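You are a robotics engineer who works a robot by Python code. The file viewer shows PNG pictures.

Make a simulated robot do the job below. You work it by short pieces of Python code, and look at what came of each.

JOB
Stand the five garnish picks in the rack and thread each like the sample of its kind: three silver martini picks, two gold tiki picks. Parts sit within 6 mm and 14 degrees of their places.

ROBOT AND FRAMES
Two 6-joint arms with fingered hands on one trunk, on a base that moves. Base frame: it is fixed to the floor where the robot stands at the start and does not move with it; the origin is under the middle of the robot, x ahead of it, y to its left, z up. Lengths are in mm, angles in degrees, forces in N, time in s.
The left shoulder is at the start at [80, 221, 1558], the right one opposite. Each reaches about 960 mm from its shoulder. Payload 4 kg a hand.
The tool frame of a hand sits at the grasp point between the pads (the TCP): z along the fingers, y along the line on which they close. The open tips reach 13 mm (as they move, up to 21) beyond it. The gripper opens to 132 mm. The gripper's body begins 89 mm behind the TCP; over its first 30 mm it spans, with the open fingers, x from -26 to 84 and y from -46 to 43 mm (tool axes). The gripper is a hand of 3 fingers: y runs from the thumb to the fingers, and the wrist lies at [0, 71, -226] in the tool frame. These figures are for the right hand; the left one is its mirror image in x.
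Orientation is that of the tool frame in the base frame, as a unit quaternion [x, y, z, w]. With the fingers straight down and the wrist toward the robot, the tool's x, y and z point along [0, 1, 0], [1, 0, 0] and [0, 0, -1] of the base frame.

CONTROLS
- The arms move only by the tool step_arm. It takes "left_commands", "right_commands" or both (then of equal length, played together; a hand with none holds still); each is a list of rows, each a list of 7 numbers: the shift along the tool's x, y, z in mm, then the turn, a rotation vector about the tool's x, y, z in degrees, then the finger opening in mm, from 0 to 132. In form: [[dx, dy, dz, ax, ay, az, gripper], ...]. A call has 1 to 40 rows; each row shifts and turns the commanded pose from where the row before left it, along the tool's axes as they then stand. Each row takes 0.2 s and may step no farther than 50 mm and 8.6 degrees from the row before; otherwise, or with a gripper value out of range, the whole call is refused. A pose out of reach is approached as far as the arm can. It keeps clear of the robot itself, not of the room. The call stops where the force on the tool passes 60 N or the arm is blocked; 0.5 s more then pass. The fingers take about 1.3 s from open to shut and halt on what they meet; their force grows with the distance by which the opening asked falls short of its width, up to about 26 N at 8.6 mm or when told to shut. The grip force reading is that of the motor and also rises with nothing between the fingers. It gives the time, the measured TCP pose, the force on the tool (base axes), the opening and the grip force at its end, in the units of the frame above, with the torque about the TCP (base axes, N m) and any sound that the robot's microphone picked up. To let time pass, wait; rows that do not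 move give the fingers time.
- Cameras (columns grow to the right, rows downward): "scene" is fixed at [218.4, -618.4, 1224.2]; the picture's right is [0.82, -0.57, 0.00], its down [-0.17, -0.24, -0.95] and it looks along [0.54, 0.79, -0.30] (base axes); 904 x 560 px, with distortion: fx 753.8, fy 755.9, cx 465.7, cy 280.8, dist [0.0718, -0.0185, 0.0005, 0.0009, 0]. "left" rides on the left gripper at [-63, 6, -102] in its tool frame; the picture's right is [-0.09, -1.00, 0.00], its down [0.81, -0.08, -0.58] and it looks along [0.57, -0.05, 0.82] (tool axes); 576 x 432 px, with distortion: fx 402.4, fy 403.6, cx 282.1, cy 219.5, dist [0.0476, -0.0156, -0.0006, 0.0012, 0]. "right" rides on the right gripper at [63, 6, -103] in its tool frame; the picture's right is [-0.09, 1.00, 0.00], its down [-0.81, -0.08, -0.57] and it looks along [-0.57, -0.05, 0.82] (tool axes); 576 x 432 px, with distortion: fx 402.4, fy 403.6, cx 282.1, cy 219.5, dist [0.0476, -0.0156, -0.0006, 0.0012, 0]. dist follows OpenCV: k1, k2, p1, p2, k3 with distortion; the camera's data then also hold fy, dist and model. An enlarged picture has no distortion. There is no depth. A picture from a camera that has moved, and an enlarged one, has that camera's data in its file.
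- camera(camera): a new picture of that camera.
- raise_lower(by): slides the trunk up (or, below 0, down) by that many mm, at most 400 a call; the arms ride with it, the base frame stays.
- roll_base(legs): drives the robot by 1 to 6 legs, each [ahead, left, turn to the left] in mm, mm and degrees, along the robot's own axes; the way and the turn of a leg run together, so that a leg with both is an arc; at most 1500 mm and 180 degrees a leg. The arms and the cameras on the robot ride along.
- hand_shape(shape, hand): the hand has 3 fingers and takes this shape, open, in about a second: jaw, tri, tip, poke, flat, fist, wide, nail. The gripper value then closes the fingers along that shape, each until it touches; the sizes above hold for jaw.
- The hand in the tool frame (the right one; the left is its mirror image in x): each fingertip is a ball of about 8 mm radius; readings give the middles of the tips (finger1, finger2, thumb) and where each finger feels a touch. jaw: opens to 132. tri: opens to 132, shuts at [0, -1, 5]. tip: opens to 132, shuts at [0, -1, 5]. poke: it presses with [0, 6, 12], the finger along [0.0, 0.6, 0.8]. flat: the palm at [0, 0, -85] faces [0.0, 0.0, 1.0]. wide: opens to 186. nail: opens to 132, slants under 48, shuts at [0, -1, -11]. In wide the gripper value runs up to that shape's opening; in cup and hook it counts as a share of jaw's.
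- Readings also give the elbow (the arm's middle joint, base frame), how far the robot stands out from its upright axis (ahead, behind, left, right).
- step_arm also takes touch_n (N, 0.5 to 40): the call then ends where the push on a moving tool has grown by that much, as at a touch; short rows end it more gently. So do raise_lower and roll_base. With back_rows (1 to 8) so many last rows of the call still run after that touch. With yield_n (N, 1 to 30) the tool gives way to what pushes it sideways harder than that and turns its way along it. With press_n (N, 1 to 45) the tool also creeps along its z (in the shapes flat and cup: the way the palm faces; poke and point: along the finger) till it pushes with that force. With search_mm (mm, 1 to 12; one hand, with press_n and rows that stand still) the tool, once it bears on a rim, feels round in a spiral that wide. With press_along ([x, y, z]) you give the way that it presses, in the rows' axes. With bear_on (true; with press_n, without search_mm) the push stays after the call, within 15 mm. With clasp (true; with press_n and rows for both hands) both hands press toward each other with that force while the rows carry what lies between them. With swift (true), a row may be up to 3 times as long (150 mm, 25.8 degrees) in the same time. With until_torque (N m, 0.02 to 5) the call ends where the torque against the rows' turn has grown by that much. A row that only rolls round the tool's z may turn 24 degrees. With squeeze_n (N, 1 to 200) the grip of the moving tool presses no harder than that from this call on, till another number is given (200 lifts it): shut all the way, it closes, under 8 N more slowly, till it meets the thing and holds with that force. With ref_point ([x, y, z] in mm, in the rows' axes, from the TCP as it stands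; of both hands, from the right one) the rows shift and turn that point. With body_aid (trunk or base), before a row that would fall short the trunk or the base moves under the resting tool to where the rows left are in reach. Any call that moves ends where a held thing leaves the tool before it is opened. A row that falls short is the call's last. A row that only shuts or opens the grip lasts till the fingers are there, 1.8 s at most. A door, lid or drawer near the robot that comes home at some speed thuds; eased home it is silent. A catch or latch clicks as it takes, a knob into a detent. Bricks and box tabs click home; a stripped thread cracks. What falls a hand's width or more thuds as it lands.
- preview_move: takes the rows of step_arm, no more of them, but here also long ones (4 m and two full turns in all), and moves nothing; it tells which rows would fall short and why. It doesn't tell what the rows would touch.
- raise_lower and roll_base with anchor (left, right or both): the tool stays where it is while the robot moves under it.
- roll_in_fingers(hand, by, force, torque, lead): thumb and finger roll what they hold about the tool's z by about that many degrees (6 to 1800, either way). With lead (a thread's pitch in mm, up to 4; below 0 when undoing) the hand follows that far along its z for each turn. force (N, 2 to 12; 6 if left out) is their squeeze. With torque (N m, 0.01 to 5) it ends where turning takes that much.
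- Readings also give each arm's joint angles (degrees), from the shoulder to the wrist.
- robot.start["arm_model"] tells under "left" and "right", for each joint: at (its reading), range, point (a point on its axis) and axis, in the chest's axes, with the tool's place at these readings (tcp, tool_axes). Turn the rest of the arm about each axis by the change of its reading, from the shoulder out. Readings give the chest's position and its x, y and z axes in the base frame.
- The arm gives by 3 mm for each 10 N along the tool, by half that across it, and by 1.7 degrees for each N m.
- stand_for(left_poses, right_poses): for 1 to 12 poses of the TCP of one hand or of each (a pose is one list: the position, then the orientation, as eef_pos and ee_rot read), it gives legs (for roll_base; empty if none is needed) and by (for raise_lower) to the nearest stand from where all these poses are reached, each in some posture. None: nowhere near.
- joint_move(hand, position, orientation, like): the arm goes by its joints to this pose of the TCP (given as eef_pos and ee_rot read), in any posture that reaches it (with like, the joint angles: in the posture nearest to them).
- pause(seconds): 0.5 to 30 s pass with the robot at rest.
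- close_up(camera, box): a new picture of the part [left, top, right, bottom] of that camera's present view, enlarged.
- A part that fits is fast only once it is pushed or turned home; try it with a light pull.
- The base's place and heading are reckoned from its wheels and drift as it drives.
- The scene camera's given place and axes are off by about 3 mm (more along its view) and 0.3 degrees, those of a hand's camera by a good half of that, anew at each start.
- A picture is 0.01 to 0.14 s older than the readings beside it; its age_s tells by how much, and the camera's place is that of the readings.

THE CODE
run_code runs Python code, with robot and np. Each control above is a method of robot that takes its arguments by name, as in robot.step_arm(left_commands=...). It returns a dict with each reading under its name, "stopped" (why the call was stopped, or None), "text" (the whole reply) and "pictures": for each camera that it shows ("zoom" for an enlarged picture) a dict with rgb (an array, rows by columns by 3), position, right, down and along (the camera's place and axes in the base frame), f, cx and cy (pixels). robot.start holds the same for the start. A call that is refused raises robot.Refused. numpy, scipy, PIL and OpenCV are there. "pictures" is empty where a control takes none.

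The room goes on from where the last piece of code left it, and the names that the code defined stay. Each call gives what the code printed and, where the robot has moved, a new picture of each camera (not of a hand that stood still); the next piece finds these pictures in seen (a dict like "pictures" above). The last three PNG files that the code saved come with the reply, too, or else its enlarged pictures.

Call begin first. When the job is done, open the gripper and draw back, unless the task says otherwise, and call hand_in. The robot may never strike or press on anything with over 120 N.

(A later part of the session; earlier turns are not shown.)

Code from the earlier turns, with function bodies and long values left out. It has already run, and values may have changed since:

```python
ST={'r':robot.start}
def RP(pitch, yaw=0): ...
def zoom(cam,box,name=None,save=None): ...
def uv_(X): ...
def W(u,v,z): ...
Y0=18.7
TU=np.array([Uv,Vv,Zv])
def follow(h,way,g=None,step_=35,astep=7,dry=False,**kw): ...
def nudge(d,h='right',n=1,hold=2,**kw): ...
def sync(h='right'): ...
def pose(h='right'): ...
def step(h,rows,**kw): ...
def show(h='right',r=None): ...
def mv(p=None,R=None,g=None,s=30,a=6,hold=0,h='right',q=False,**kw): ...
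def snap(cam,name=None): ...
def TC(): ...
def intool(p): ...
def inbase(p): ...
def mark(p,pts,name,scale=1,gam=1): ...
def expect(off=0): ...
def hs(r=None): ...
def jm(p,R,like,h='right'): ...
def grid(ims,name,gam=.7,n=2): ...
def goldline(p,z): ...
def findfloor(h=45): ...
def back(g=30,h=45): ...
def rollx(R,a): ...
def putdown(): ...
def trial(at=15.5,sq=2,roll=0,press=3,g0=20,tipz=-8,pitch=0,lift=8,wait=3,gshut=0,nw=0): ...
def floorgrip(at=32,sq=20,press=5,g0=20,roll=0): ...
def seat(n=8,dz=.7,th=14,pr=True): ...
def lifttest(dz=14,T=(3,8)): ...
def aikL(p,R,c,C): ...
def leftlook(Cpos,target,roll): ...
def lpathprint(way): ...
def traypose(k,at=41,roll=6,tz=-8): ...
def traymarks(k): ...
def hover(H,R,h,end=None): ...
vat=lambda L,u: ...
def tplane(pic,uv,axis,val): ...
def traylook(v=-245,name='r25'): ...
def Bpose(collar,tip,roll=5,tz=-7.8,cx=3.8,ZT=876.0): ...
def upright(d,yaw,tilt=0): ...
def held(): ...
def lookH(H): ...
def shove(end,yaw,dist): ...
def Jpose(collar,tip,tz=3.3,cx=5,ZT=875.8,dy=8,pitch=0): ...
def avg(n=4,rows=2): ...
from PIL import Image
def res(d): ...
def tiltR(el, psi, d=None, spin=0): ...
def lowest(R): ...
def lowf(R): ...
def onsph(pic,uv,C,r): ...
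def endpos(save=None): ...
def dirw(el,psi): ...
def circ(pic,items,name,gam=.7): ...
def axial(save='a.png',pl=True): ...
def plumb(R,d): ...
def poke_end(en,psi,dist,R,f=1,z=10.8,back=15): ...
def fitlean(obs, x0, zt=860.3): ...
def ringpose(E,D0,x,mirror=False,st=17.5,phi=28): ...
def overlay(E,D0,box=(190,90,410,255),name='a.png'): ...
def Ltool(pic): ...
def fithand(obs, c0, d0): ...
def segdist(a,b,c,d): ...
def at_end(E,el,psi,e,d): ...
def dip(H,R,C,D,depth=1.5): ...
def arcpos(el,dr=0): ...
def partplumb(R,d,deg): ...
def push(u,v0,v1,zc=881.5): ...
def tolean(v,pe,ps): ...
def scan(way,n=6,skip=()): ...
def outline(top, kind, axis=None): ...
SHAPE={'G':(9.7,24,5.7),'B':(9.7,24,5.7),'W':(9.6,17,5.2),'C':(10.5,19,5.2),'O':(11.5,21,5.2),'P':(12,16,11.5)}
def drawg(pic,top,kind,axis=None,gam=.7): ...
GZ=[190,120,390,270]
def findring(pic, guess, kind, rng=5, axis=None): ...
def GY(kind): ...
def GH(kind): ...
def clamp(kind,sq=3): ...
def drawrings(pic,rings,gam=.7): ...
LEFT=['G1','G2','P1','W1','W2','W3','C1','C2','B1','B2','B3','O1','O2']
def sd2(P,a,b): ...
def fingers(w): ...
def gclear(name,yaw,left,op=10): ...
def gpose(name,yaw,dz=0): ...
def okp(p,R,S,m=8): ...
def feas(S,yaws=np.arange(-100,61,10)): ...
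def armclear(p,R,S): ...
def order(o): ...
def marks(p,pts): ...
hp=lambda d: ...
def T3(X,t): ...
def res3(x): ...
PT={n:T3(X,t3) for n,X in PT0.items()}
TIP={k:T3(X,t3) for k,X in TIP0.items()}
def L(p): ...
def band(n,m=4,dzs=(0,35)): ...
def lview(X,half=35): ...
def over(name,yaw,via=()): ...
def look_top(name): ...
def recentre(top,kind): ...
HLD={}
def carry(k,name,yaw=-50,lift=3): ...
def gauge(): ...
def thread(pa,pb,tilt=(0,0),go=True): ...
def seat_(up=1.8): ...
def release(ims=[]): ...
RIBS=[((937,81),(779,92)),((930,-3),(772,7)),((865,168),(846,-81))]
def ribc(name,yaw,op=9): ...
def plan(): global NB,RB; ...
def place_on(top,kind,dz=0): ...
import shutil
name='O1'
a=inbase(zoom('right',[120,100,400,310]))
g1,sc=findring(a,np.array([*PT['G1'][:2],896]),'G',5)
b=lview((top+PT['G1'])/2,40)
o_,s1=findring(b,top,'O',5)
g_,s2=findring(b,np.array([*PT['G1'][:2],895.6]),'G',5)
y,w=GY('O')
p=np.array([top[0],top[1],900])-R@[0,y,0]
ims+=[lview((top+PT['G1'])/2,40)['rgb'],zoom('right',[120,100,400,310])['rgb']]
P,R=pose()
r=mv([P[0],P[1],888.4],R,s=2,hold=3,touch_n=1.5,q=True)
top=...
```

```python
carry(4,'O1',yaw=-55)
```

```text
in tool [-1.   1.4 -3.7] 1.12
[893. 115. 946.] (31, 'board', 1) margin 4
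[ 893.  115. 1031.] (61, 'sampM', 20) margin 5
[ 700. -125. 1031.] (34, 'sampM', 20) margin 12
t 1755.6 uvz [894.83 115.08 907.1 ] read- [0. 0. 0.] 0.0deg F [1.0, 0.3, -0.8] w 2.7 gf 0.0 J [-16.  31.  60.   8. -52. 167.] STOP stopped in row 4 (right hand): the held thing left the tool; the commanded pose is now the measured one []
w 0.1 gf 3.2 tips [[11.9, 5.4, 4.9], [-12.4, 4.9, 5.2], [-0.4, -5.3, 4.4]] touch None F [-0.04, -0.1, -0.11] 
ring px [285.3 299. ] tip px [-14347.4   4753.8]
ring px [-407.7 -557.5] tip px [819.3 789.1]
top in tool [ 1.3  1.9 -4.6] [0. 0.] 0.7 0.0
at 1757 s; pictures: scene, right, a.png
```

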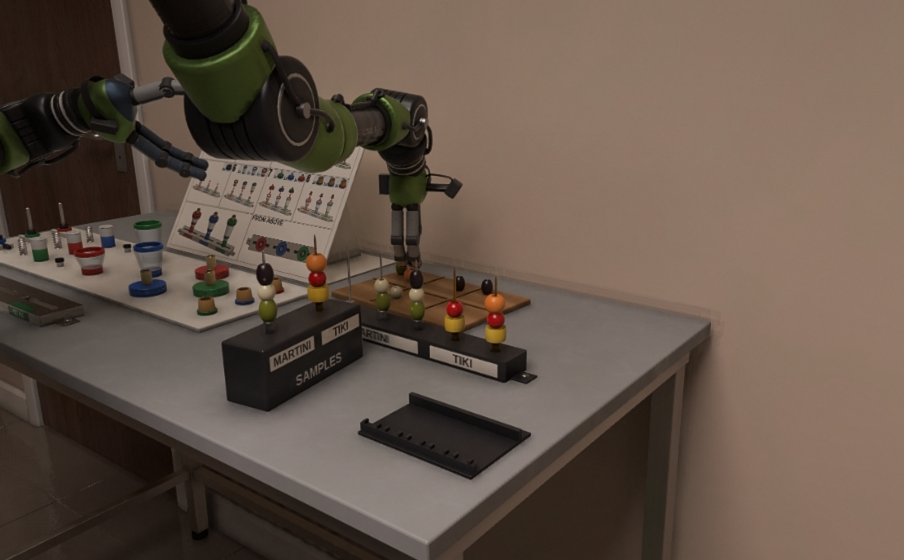

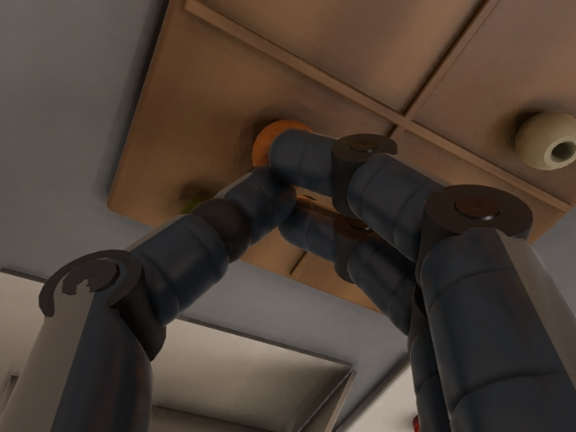

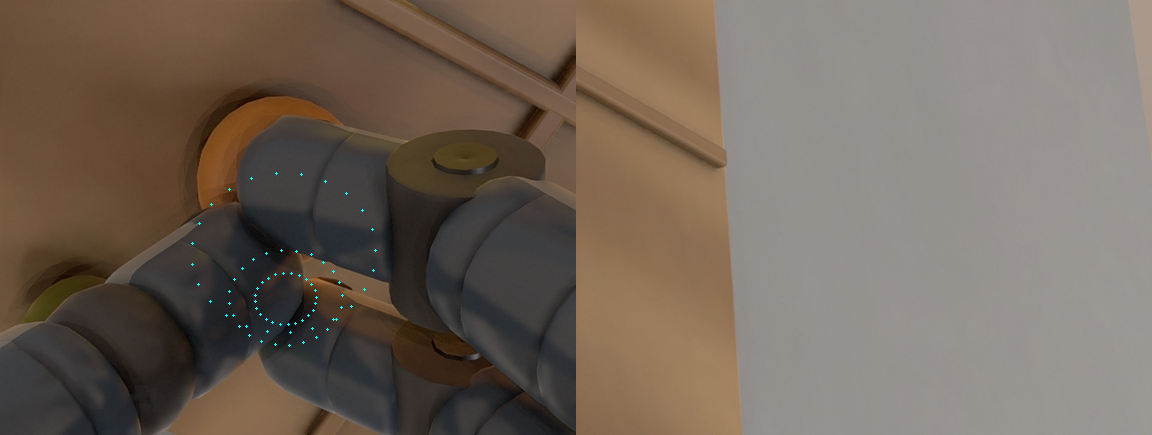

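```python
print(ST['r']['text'][-600:])
nudge([0,0,12],n=2,hold=1);step('right',[[0,0,0,0,0,0,31.]]*3);nudge([0,0,0],hold=2)
top=look_top('O1');b=lview((top+PT['G1'])/2,40);Image.fromarray(b['rgb']).save('b.png')
```

```text
.11]
right_torque: [-0.03, 0.01, -0.01]
right_gripper_width: 0.1
right_grasp_force: 3.2
right_shape: jaw
right_fingertips: [[11.9, 5.4, 4.9], [-12.4, 4.9, 5.2], [-0.4, -5.3, 4.4]]
right_joint angles: [-16.5, 30.9, 0.0, 59.7, 8.4, -51.5, 166.6]
right_elbow: [486.0, 138.4, 1169.9]
right joints allow a turn about the tool's z of: [0.0, -70.0]
trunk travel left (down, up): [-723.0, 117.0]
robot x, y, heading: [155.7, 187.2, 20.2]
stands out: [740.0, 290.0, 405.0, 309.0]
chest position: [156.9, 185.0, 1470.8]
chest axes: [[0.9387, 0.3448, -0.0021], [-0.3448, 0.9387, -0.0005], [0.0018, 0.0012, 1.0]]
O1 top [894.99 112.04 892.  ] 1.15
at 1760 s; pictures: scene, right, a.png, b.png
```

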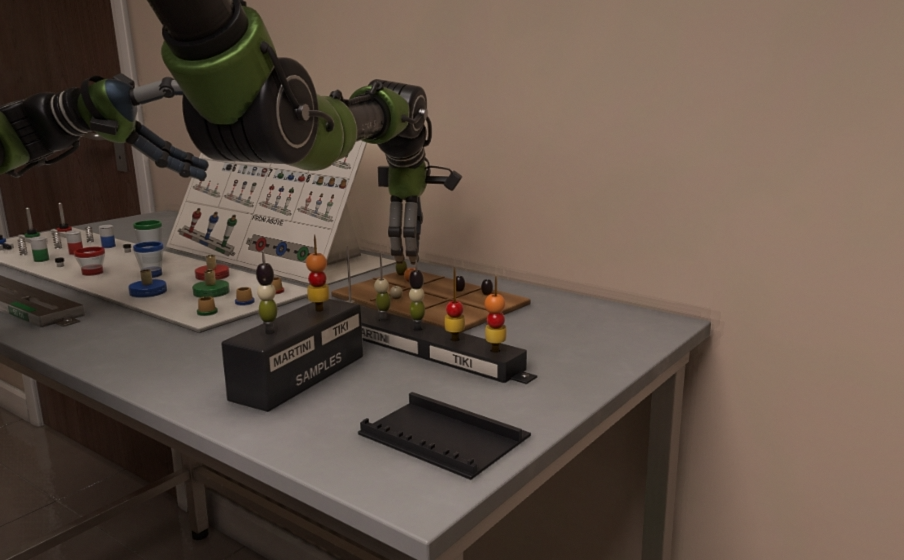

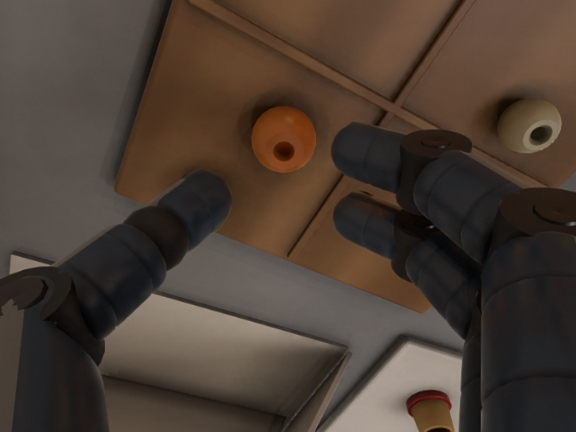

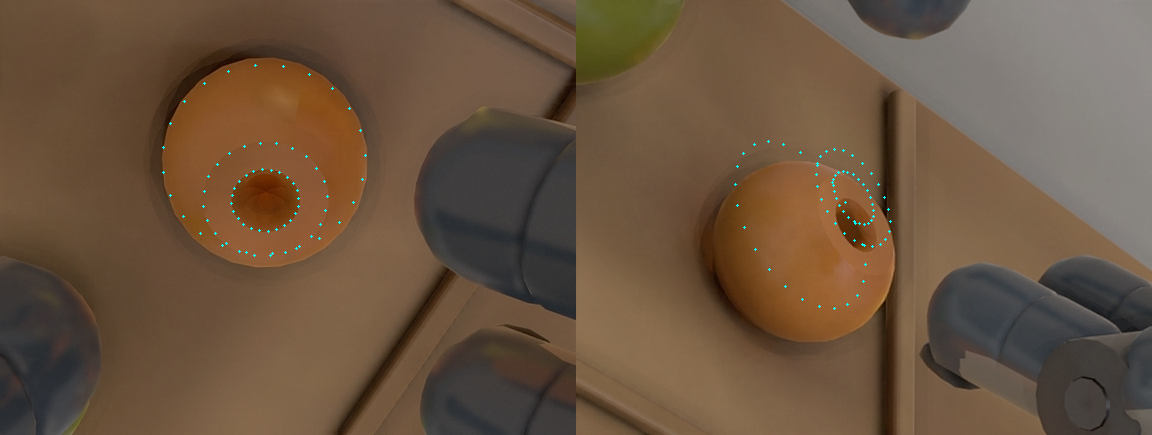

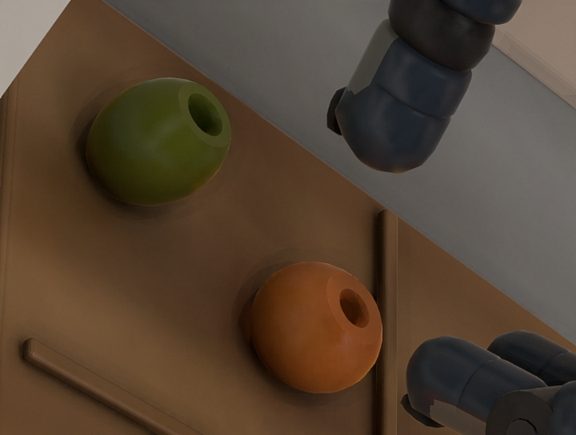

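```python
def nailc(name,yaw,op=8):
    p,R=gpose(name,yaw);w=GY(name[0])[1]
    T=np.array([[x+dx,y0+sg*d,0] for x,y0,sg in((12,w/2+8,1),(-12,w/2+8,1),(0,-w/2-9,-1)) for d in np.linspace(-3,op/2+7,6) for dx in(-4,4)])@R.T+p;T=T@TU.T
    return round(float(min(sd2(T[:,:2],*r).min() for r in RIBS)-1.7),1)
b=lview((top+PT['G1'])/2,40);o_,s1=findring(b,top,'O',5);g_,s2=findring(b,np.array([*PT['G1'][:2],895.6]),'G',5);PT['G1']=top+(g_-o_);PT['O1']=top.copy();print(uv_(top),uv_(PT['G1']))
keep=PT['O1'].copy()
for u in (895,900,905,910):
    row=[]
    for v in (112,115,118,121):
        PT['O1']=W(u,v,892);row.append((u,v,round(float(gclear('O1',-61.5,LEFT,8)[0]),1),nailc('O1',-61.5)))
    print(row)
PT['O1']=keep
print('past grips',[(n,y,nailc(n,y)) for n,y in (('C2',-15),('G2',-47),('W3',-45),('B3',-3),('P1',-65))])
print('W2',[(y,nailc('W2',y)) for y in range(-60,46,10)])
```

```text
[894.99 112.04 892.  ] [913.46 149.55 895.6 ]
[(895, 112, 6.7, -1.5), (895, 115, 3.8, 0.6), (895, 118, 1.0, 0.4), (895, 121, -1.9, 0.1)]
[(900, 112, 8.3, -1.5), (900, 115, 5.6, 1.5), (900, 118, 3.0, 4.5), (900, 121, 0.5, 5.1)]
[(905, 112, 10.8, -1.2), (905, 115, 8.3, 1.8), (905, 118, 5.8, 4.8), (905, 121, 3.3, 7.8)]
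[(910, 112, 13.5, -0.8), (910, 115, 11.1, 2.2), (910, 118, 8.8, 5.2), (910, 121, 6.7, 8.1)]
past grips [('C2', -15, 0.3), ('G2', -47, -1.4), ('W3', -45, 4.0), ('B3', -3, -1.5), ('P1', -65, -1.4)]
W2 [(-60, -1.4), (-50, -1.3), (-40, -0.8), (-30, -1.6), (-20, -1.2), (-10, -1.3), (0, -1.5), (10, -1.2), (20, -1.5), (30, -1.2), (40, -1.6)]
at 1760 s; pictures: 2079_zoom.png
```

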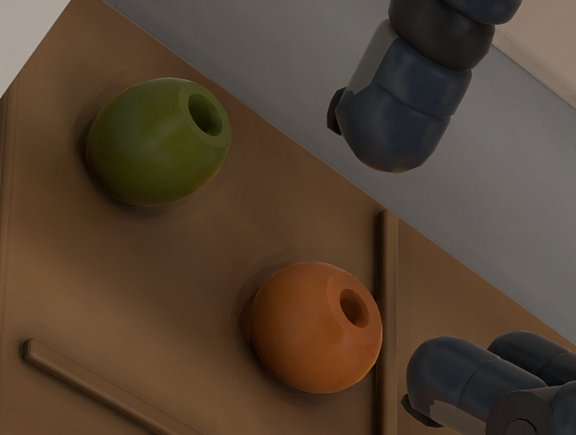

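```python
y,w=GY('O');step('right',[[0,0,0,0,0,0,w+8]]*3)
t2=place_on(top,'O',2.7);show()
if t2 is not None:
    step('right',[[0,0,0,0,0,0,w+3.5]]*2,squeeze_n=2.5);step('right',[[0,0,0,0,0,0,0]]*4,squeeze_n=2.5);hs();ims=[zoom('right',GZ)['rgb']]
    nudge([0,0,.8],hold=1);r=nudge(W(12.3,5.5,0),n=8,hold=1);hs();ims.append(zoom('right',GZ)['rgb'])
    if not r['stopped']:
        nudge([0,0,-.8],hold=2);step('right',[[0,0,0,0,0,0,w+2]]*3);step('right',[[0,0,0,0,0,0,w+8]]*3)
        P,R=pose();top=P+R@[0,y,0];top[2]=892;top=recentre(top,'O');PT['O1']=top.copy();print(uv_(top),gclear('O1',-61.5,LEFT,8),nailc('O1',-61.5))
    ims+=[zoom('right',GZ)['rgb'],lview((top+PT['G1'])/2,40)['rgb']];grid(ims,'a.png');show()
```

```text
recentre [-1.3  1.2  0. ] 1.14
recentre [0.  0.3 0. ] 1.09
t 1764.8 uvz [894.7  112.99 888.16] read- [ 0.43 -1.71 -0.16] 0.0deg F [-0.12, -0.09, -0.44] w 29.5 gf 0.1 J [-16.  32.  56.   9. -48. 166.]  []
w 16.2 gf 2.3 tips [[11.6, 14.8, 5.2], [-11.8, 15.7, 4.5], [-0.1, -17.1, 4.0]] touch [[7.7, 9.3, 6.3], [-8.6, 10.1, 6.7], [-1.3, -9.9, 6.5]] F [-0.21, -0.12, 0.48] 
w 15.9 gf 1.8 tips [[11.6, 14.8, 5.2], [-11.8, 15.7, 4.5], [-0.1, -17.1, 4.0]] touch [[7.9, 8.8, 5.8], [-8.7, 9.7, 7.1], [-1.2, -9.4, 6.4]] F None 
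recentre [ 0.3 -0.   0. ] 1.1
[906.15 117.73 892.  ] (np.float64(6.631947743820113), 'G1', np.float64(10.76640689980184)) 4.6
t 1772.6 uvz [907.3  118.72 888.11] read- [-0.53  1.08 -0.51] 0.0deg F [-0.13, 0.28, -0.16] w 26.6 gf 0.0 J [-17.  35.  50.   9. -46. 166.]  []
at 1773 s; pictures: scene, right, a.png
```

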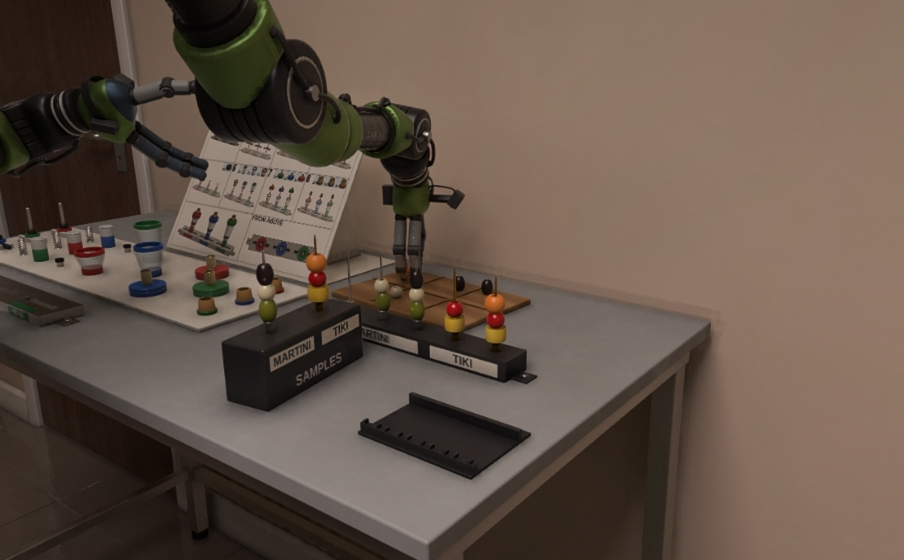

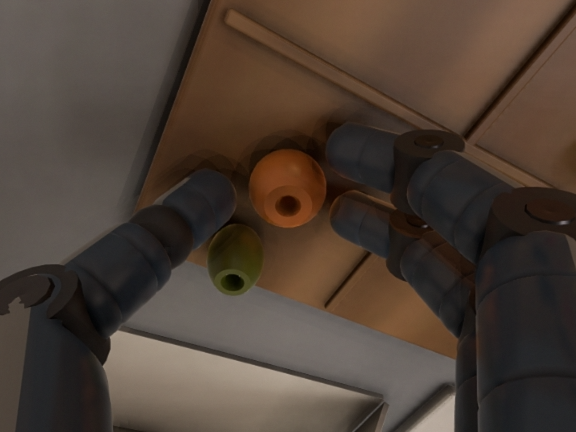

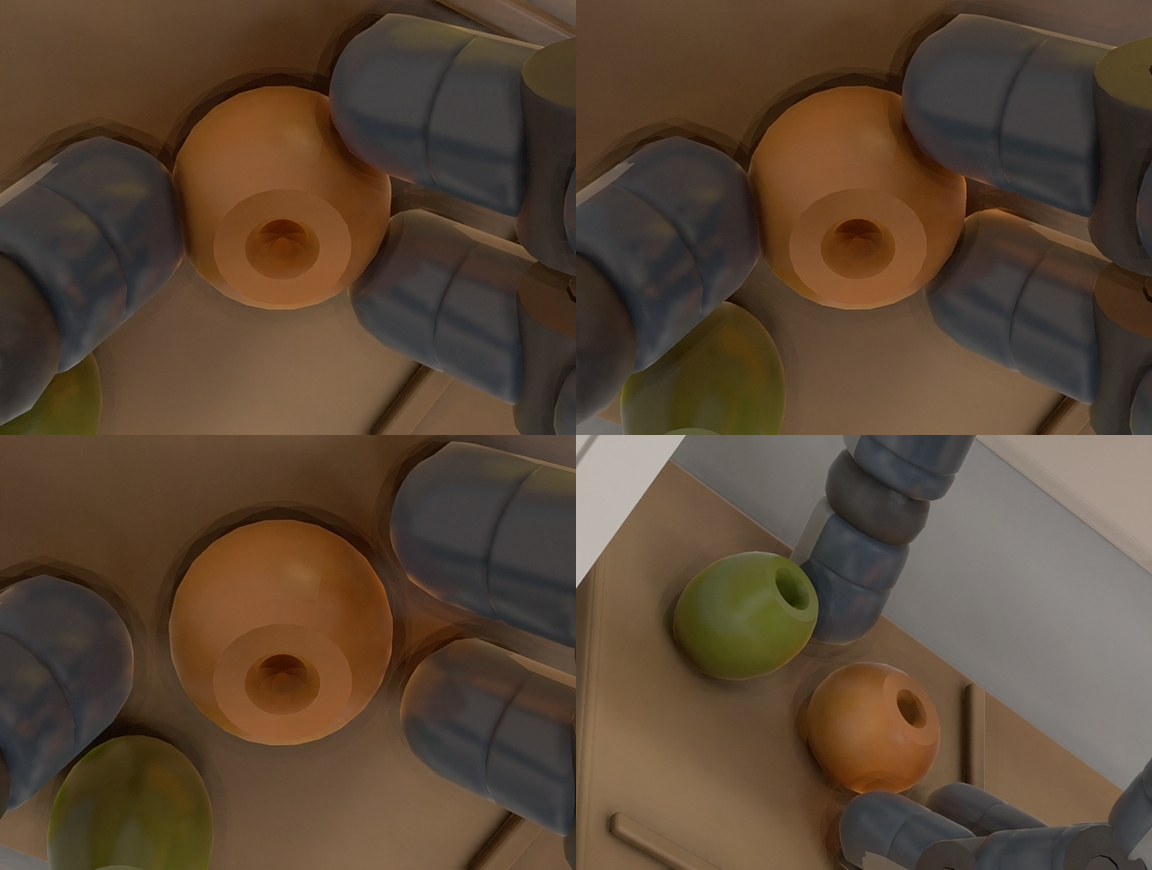

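```python
P,R=pose();r=mv([P[0],P[1],885.0],R,s=1.5,hold=3,touch_n=1.5,q=True);hs();show()
if not r['stopped'] and not r.get('right_touch'):
    top=recentre(top,'O');print(clamp('O'))
    r=nudge([0,0,4],n=2,hold=3);hs();Image.fromarray(zoom('right',GZ)['rgb']).save('b.png')
```

```text
w 27.7 gf 0.1 tips [[11.4, 22.1, 5.6], [-11.8, 21.8, 5.0], [0.3, -23.0, 3.7]] touch [None, None, [-0.6, -24.5, 15.1]] F [0.17, -0.26, 0.97] 
t 1774.0 uvz [907.39 118.79 885.23] read- [0.46 0.43 1.27] 0.0deg F [0.17, -0.26, 0.97] w 27.7 gf 0.1 J [-17.  35.  50.   9. -45. 165.]  []
at 1774 s; pictures: scene
```

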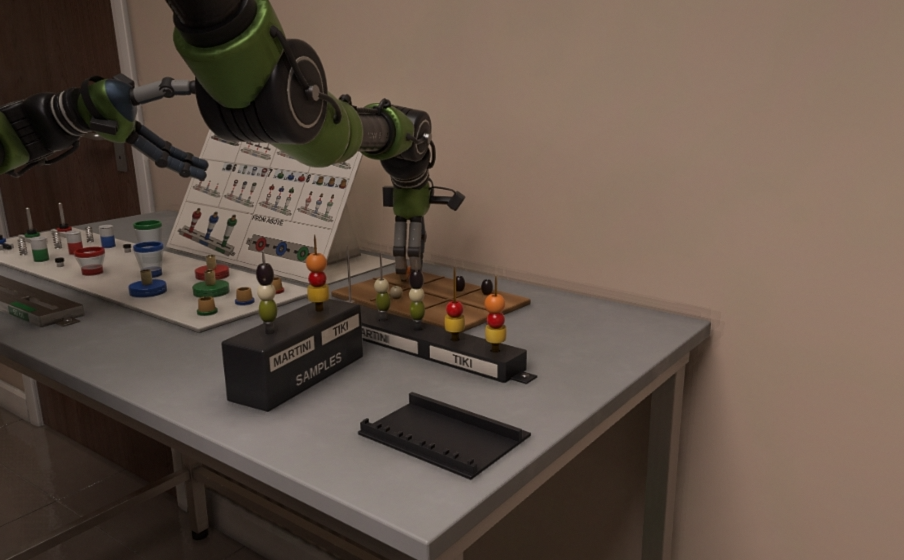

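```python
nudge([0,0,1.0],hold=3);hs();show()
top=recentre(top,'O');print(clamp('O'))
r=nudge([0,0,4],n=2,hold=3);hs();Image.fromarray(zoom('right',GZ)['rgb']).save('b.png');show()
```

```text
w 27.9 gf 0.0 tips [[11.4, 22.1, 5.6], [-11.8, 21.8, 5.0], [0.3, -23.0, 3.7]] touch None F [-0.15, 0.02, 0.19] 
t 1775.1 uvz [907.38 118.85 886.28] read- [-0.06  0.34  0.32] 0.0deg F [-0.15, 0.02, 0.19] w 27.9 gf 0.0 J [-17.  34.  50.   9. -45. 165.]  []
recentre [-0.2 -0.8 -0. ] 1.08
w 18.1 gf 3.1 tips [[12.0, 16.1, 4.8], [-11.8, 16.8, 5.4], [0.0, -16.5, 4.1]] touch [[7.1, 10.3, 5.0], [-7.9, 11.3, 5.7], [-1.1, -9.6, 5.7]] F [-0.03, -0.13, 0.28] 
w 18.1 gf 3.5 tips [[12.0, 16.1, 4.8], [-11.8, 16.8, 5.4], [0.0, -16.5, 4.1]] touch [[7.9, 10.1, 4.7], [-8.8, 11.1, 4.7], [-1.5, -10.2, 5.2]] F [-0.39, -0.17, 0.11] 
w 18.1 gf 3.1 tips [[12.0, 16.1, 4.8], [-11.8, 16.8, 5.4], [0.0, -16.5, 4.1]] touch [[8.3, 10.2, 5.4], [-8.2, 11.2, 5.1], [-0.9, -10.6, 5.1]] F [0.08, -0.07, 0.07] 
True
w 18.1 gf 3.4 tips [[12.0, 16.1, 4.8], [-11.8, 16.8, 5.4], [0.0, -16.5, 4.1]] touch [[7.9, 9.6, 5.4], [-7.6, 10.7, 4.9], [-1.7, -10.0, 5.2]] F [-0.29, 0.06, -0.42] 
t 1782.1 uvz [907.66 119.54 893.15] read- [-0.16 -0.41  0.55] 0.0deg F [-0.29, 0.06, -0.42] w 18.1 gf 3.4 J [-17.  34.  51.   9. -47. 166.]  []
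at 1782 s; pictures: scene, right, a.png, b.png
```

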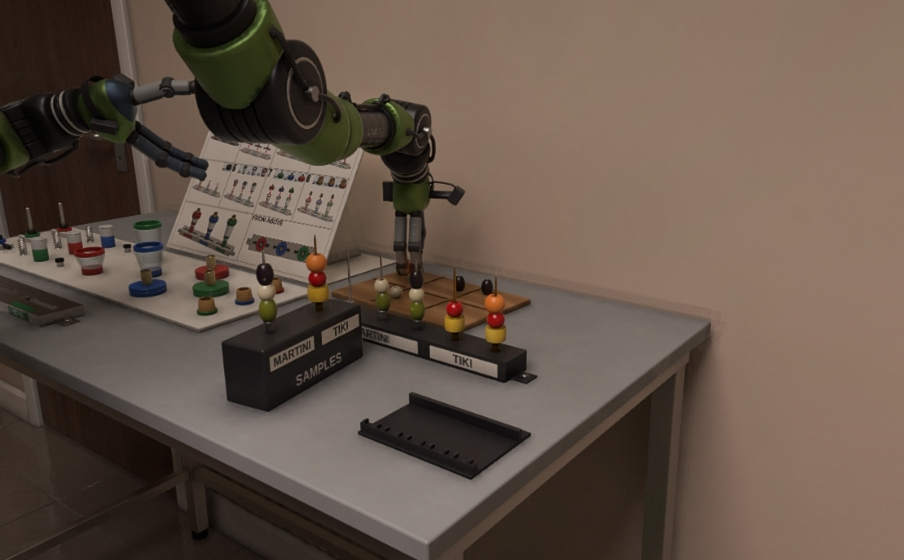

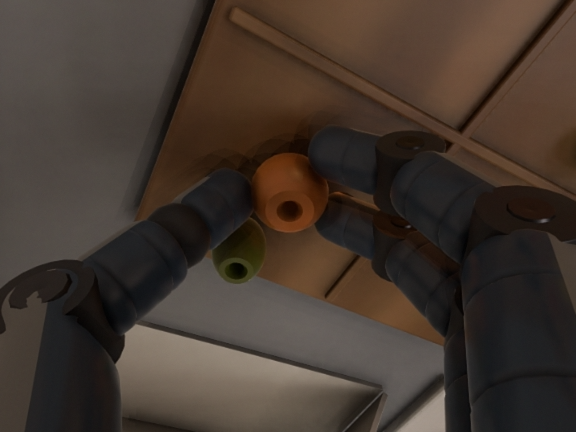

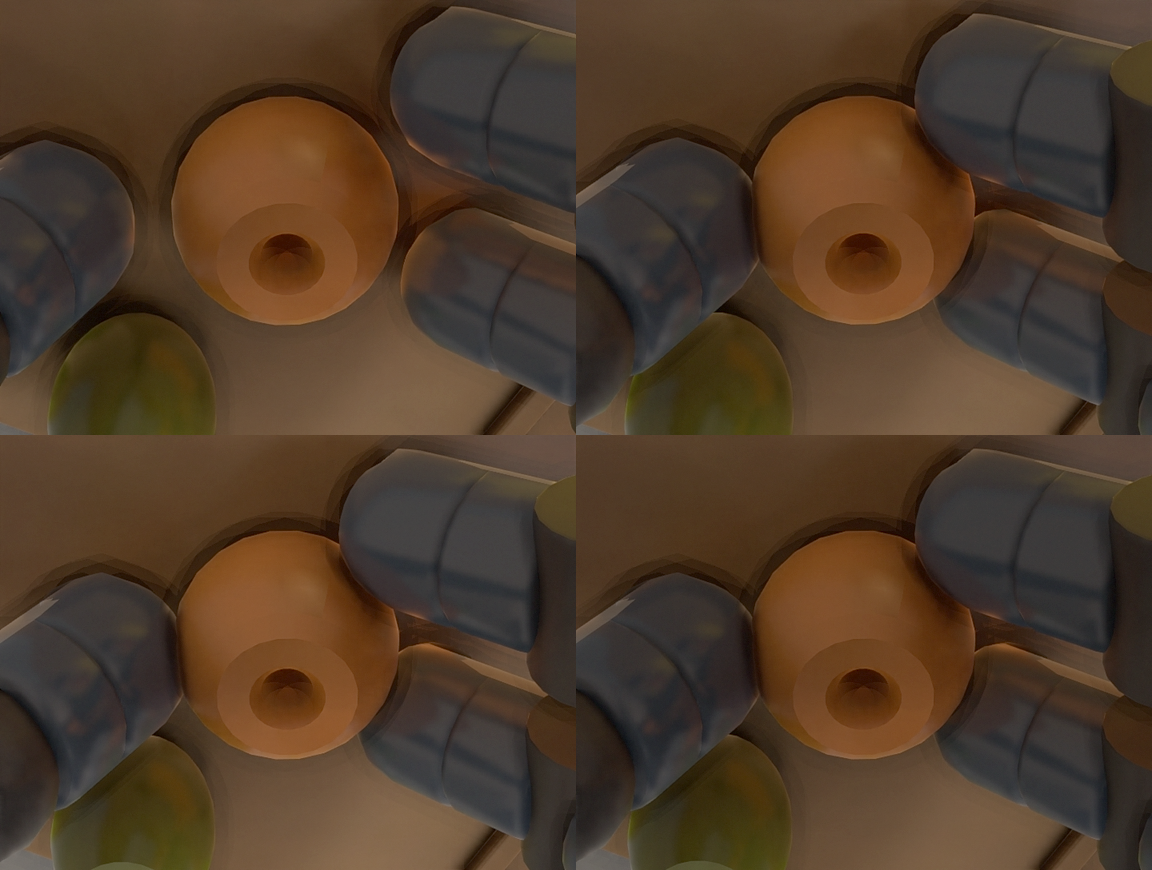

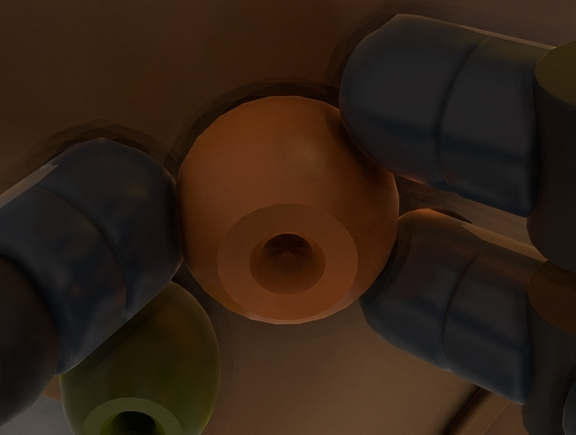

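```python
def carry(k,name,yaw=-50,lift=3):
    kind=name[0];P,R=pose();Z=inbase(zoom('right',GZ))
    g0=P+R@[0,GY(kind)[0],0];g0[2]=872+SHAPE[kind][1]+lift;g,sc=findring(Z,g0,kind,4);tp=R.T@(g-P);print('in tool',np.round(tp,1),sc);HLD.update(k=k,name=name,kind=kind,tp=tp)
    R1=RP(0,Y0+yaw);tgt=TIP[k]+[0,0,36+SHAPE[kind][1]]-R1@tp
    way=[(P+[0,0,2],R),(P+[0,0,6],R),(P+[0,0,12],R),(P+[0,0,50],R),(np.array([P[0],P[1],tgt[2]]),R1),(tgt,R1)];scan(way[3:])
    r=follow('right',way,step_=9,astep=2.5)
    if r['stopped']: return
    nudge([0,0,0],hold=3);hs();return gauge()
carry(4,'O1',yaw=-55,lift=7)
```

```text
in tool [-0.2  1.9 -5.8] 1.13
[908. 120. 943.] (32, 'board', 1) margin 5
[ 908.  120. 1029.] (63, 'poster', 12) margin 6
[ 700. -124. 1029.] (35, 'sampM', 20) margin 12
t 1794.1 uvz [ 699.14 -123.03 1028.74] read- [-0.64  0.83 -0.14] 0.1deg F [-0.3, -0.7, -0.5] w 18.1 gf 3.1 J [ 13.   2. 122.  28. -93. 143.]  []
w 18.1 gf 3.4 tips [[12.0, 16.1, 4.8], [-11.8, 16.8, 5.4], [0.0, -16.5, 4.1]] touch [[9.1, 9.3, 6.2], [-8.2, 11.3, 4.4], [-1.0, -10.0, 5.2]] F [-0.05, -0.06, 0.04] 
ring px [286.8 314.5] tip px [279.1 121.3]
ring px [451.5 188.5] tip px [119.9 231.4]
top in tool [-0.4  3.1 -6.4] [1.3 1.3] 1.14 0.96
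at 1795 s; pictures: scene, right, a.png
```

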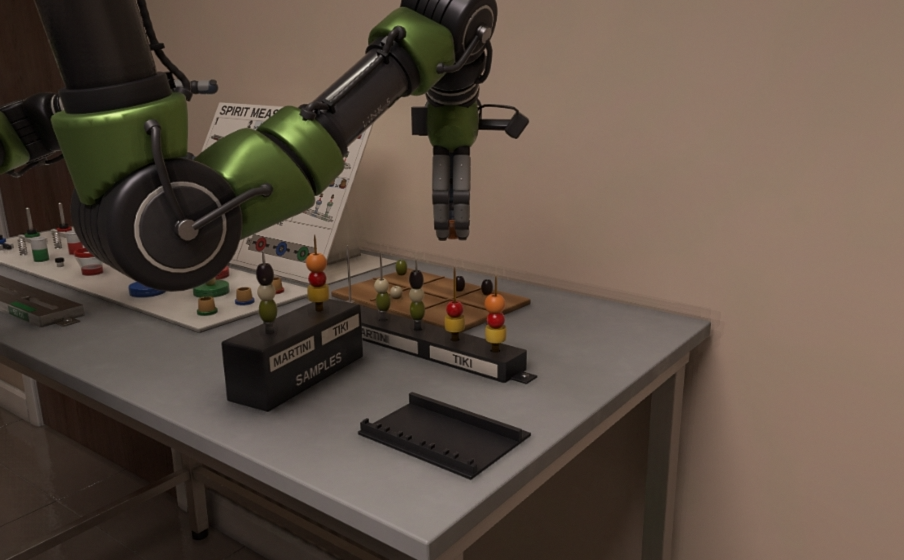

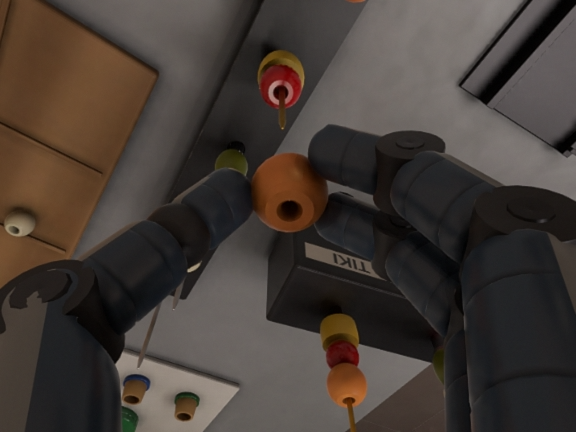

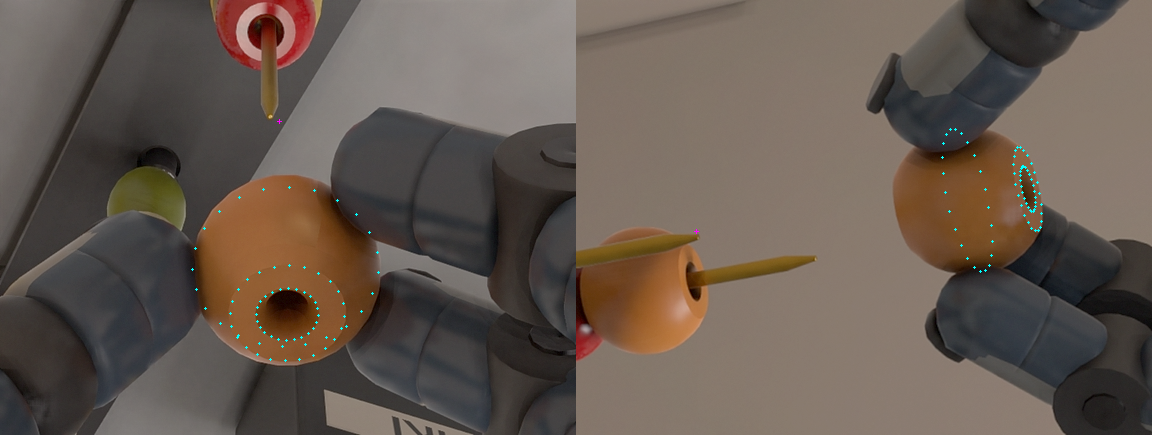

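```python
thread((270,117),(122,237))
```

```text
point [ 698.4 -124.9  978.8] [1.3 1.3] shift [  2.   -0.5 -56.3] gap 36.3
w 18.1 gf 3.2 tips [[12.0, 16.1, 4.8], [-11.8, 16.8, 5.4], [0.0, -16.5, 4.1]] touch [[9.4, 9.7, 5.3], [-8.2, 10.3, 4.4], [-0.5, -10.1, 5.4]] F [0.47, 0.23, 0.08] 
w 18.1 gf 3.3 tips [[12.0, 16.1, 4.8], [-11.8, 16.8, 5.4], [0.0, -16.5, 4.1]] touch [[8.6, 9.6, 5.6], [-8.7, 11.0, 4.6], [-0.6, -10.1, 4.7]] F [-0.14, 0.25, 0.18] 
t 1801.7 uvz [ 700.75 -123.59  962.91] read- [-0.46 -0.17 -0.21] 0.3deg F [-0.14, 0.25, 0.18] w 18.1 gf 3.3 J [ 13.  -2. 114.  28. -83. 138.]  []
at 1802 s; pictures: scene, right, a.png
```

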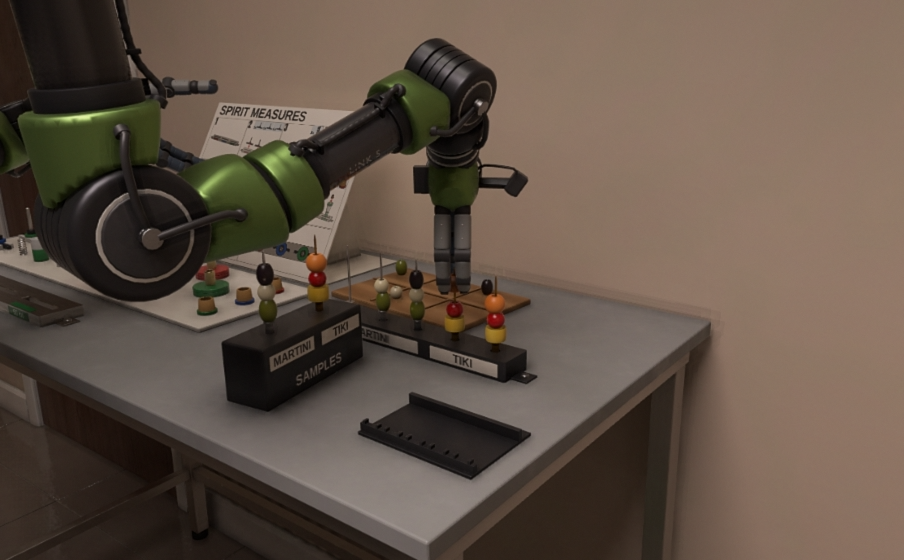

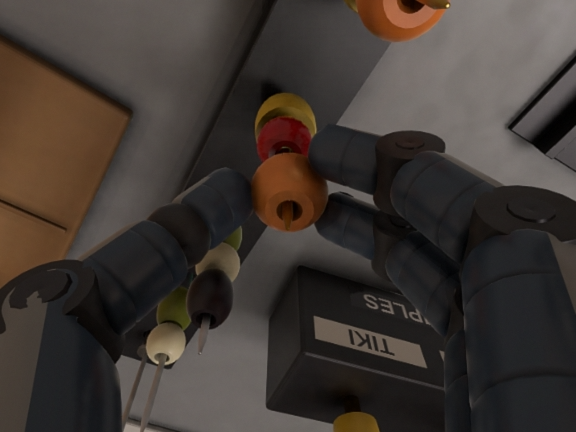

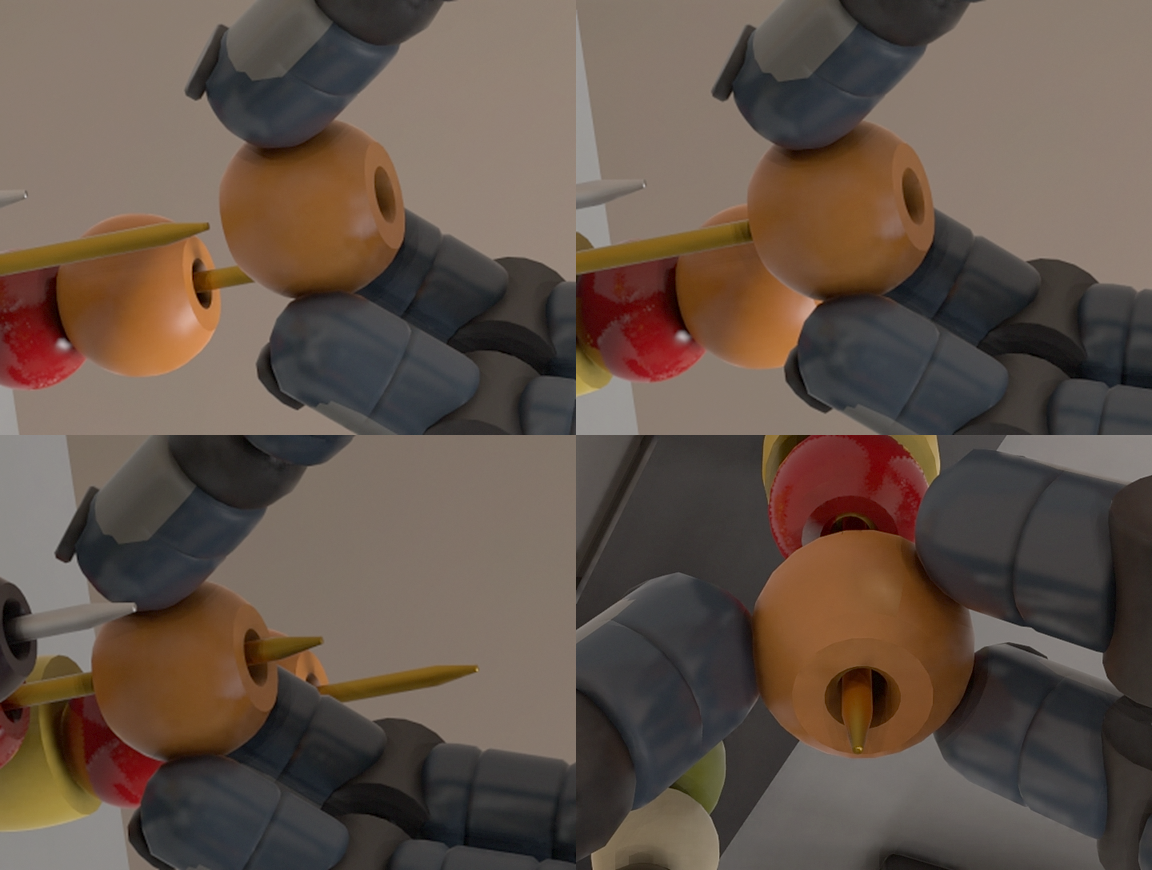

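```python
if seat_():
    shutil.copy('a.png','b.png');name='G1';top=over(name,-45)
```

```text
[ 701. -124.  950.] (14, 'st5', 0) margin 33
w 18.1 gf 2.8 tips [[12.0, 16.1, 4.8], [-11.8, 16.8, 5.4], [0.0, -16.5, 4.1]] touch [[9.3, 10.7, 4.9], [-7.6, 11.4, 5.1], [-2.0, -9.9, 5.1]] F [0.13, 0.1, -0.24] 
w 30.3 gf 0.1 tips [[12.0, 23.9, 4.4], [-12.2, 23.4, 5.3], [0.1, -23.7, 3.1]] touch None F [-0.12, 0.04, 0.09] 
t 1807.4 uvz [ 700.46 -123.07 1029.68] read- [-0.54  0.7  -0.48] 0.2deg F [0.04, -0.21, 0.14] w 30.3 gf 0.1 J [ 13.   2. 122.  28. -93. 143.]  []
{1: 0, 2: 40.5, 3: 62.4, 4: 53.8, 5: 53.8} ['G1', 'W2', 'B1', 'B2']
[ 915.  151. 1030.] (36, 'sampM', 20) margin 19
[915. 151. 919.] (29, 'mat', 7) margin 20
t 1812.8 uvz [914.55 151.36 919.06] read- [-0.32  0.76  0.54] 0.1deg F [-0.6, 0.3, 0.1] w 28.4 gf 0.0 J [-17.  39.  49.  21. -52. 146.]  []
G1 top [912.64 148.87 896.  ] 1.34
at 1814 s; pictures: scene, right, b.png, a.png
```

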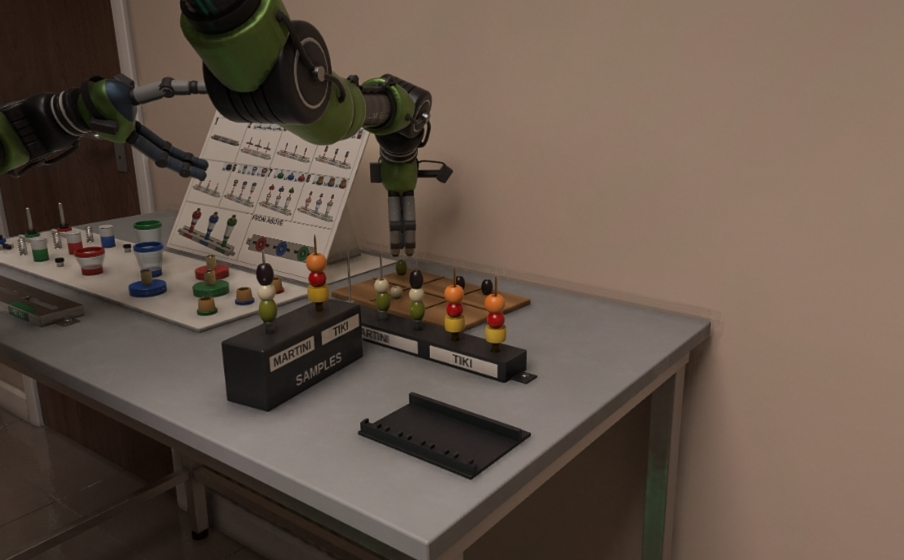

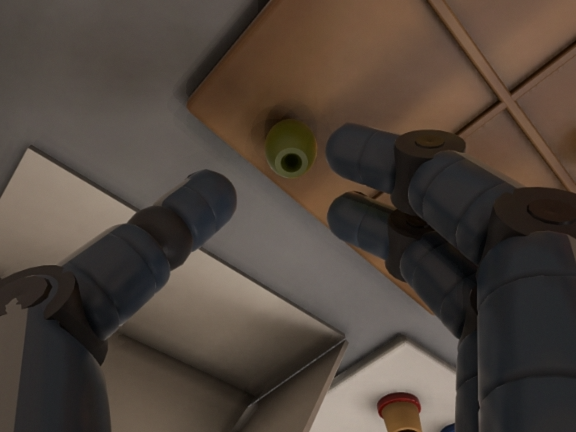

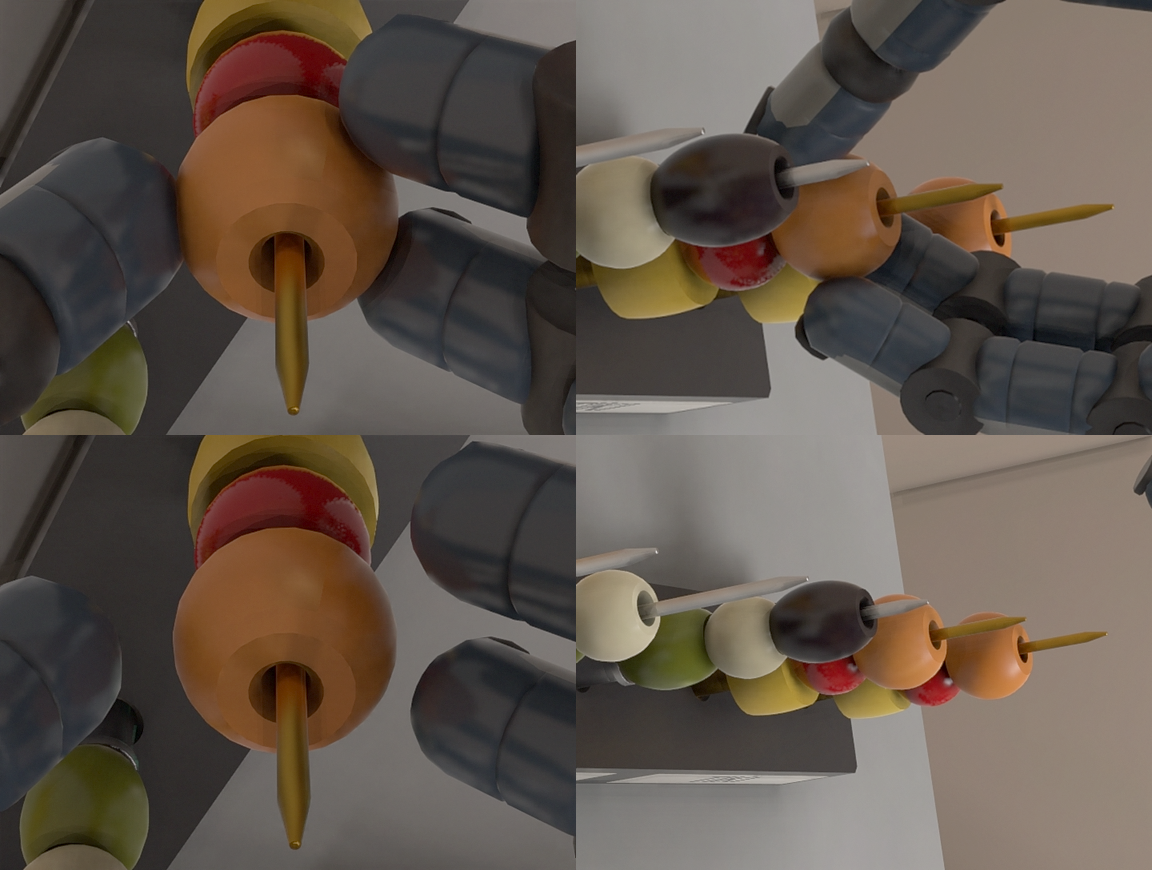

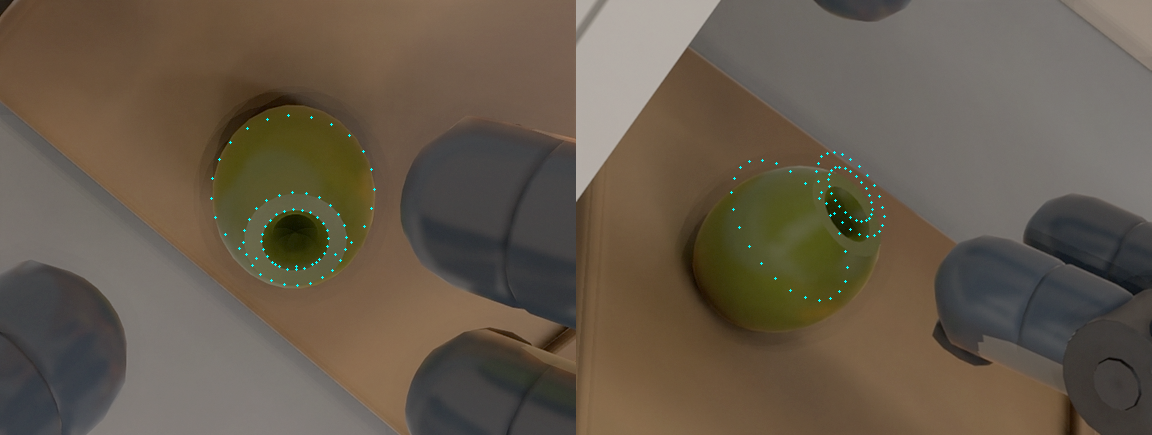

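```python
t2=place_on(top,'G',0);show()
if t2 is not None: print(clamp('G'))
```

```text
recentre [-0.9 -0.6 -0. ] 1.24
recentre [0.1 0.1 0. ] 1.21
t 1818.8 uvz [913.72 151.32 886.63] read- [-0.16  0.07 -0.43] 0.1deg F [0.18, 0.15, 0.01] w 28.4 gf 0.1 J [-17.  40.  40.  24. -46. 142.]  []
w 8.9 gf 3.0 tips [[12.3, 11.9, 5.0], [-11.8, 12.8, 6.0], [0.6, -13.9, 3.5]] touch [[7.0, 8.0, 5.1], [-6.9, 7.7, 5.2], [0.3, -6.7, 5.1]] F [-0.27, 0.16, 0.14] 
w 8.9 gf 2.9 tips [[12.3, 11.9, 5.0], [-11.8, 12.8, 6.0], [0.6, -13.9, 3.5]] touch [[7.3, 8.7, 5.3], [-7.3, 7.9, 5.4], [0.6, -6.8, 4.8]] F [-0.15, -0.09, 0.09] 
w 8.9 gf 2.4 tips [[12.3, 11.9, 5.0], [-11.8, 12.8, 6.0], [0.6, -13.9, 3.5]] touch [[6.8, 7.6, 5.8], [-7.2, 7.9, 5.3], [-0.3, -7.3, 4.6]] F [0.19, -0.03, 0.01] 
True
at 1824 s; pictures: scene, right, a.png
```

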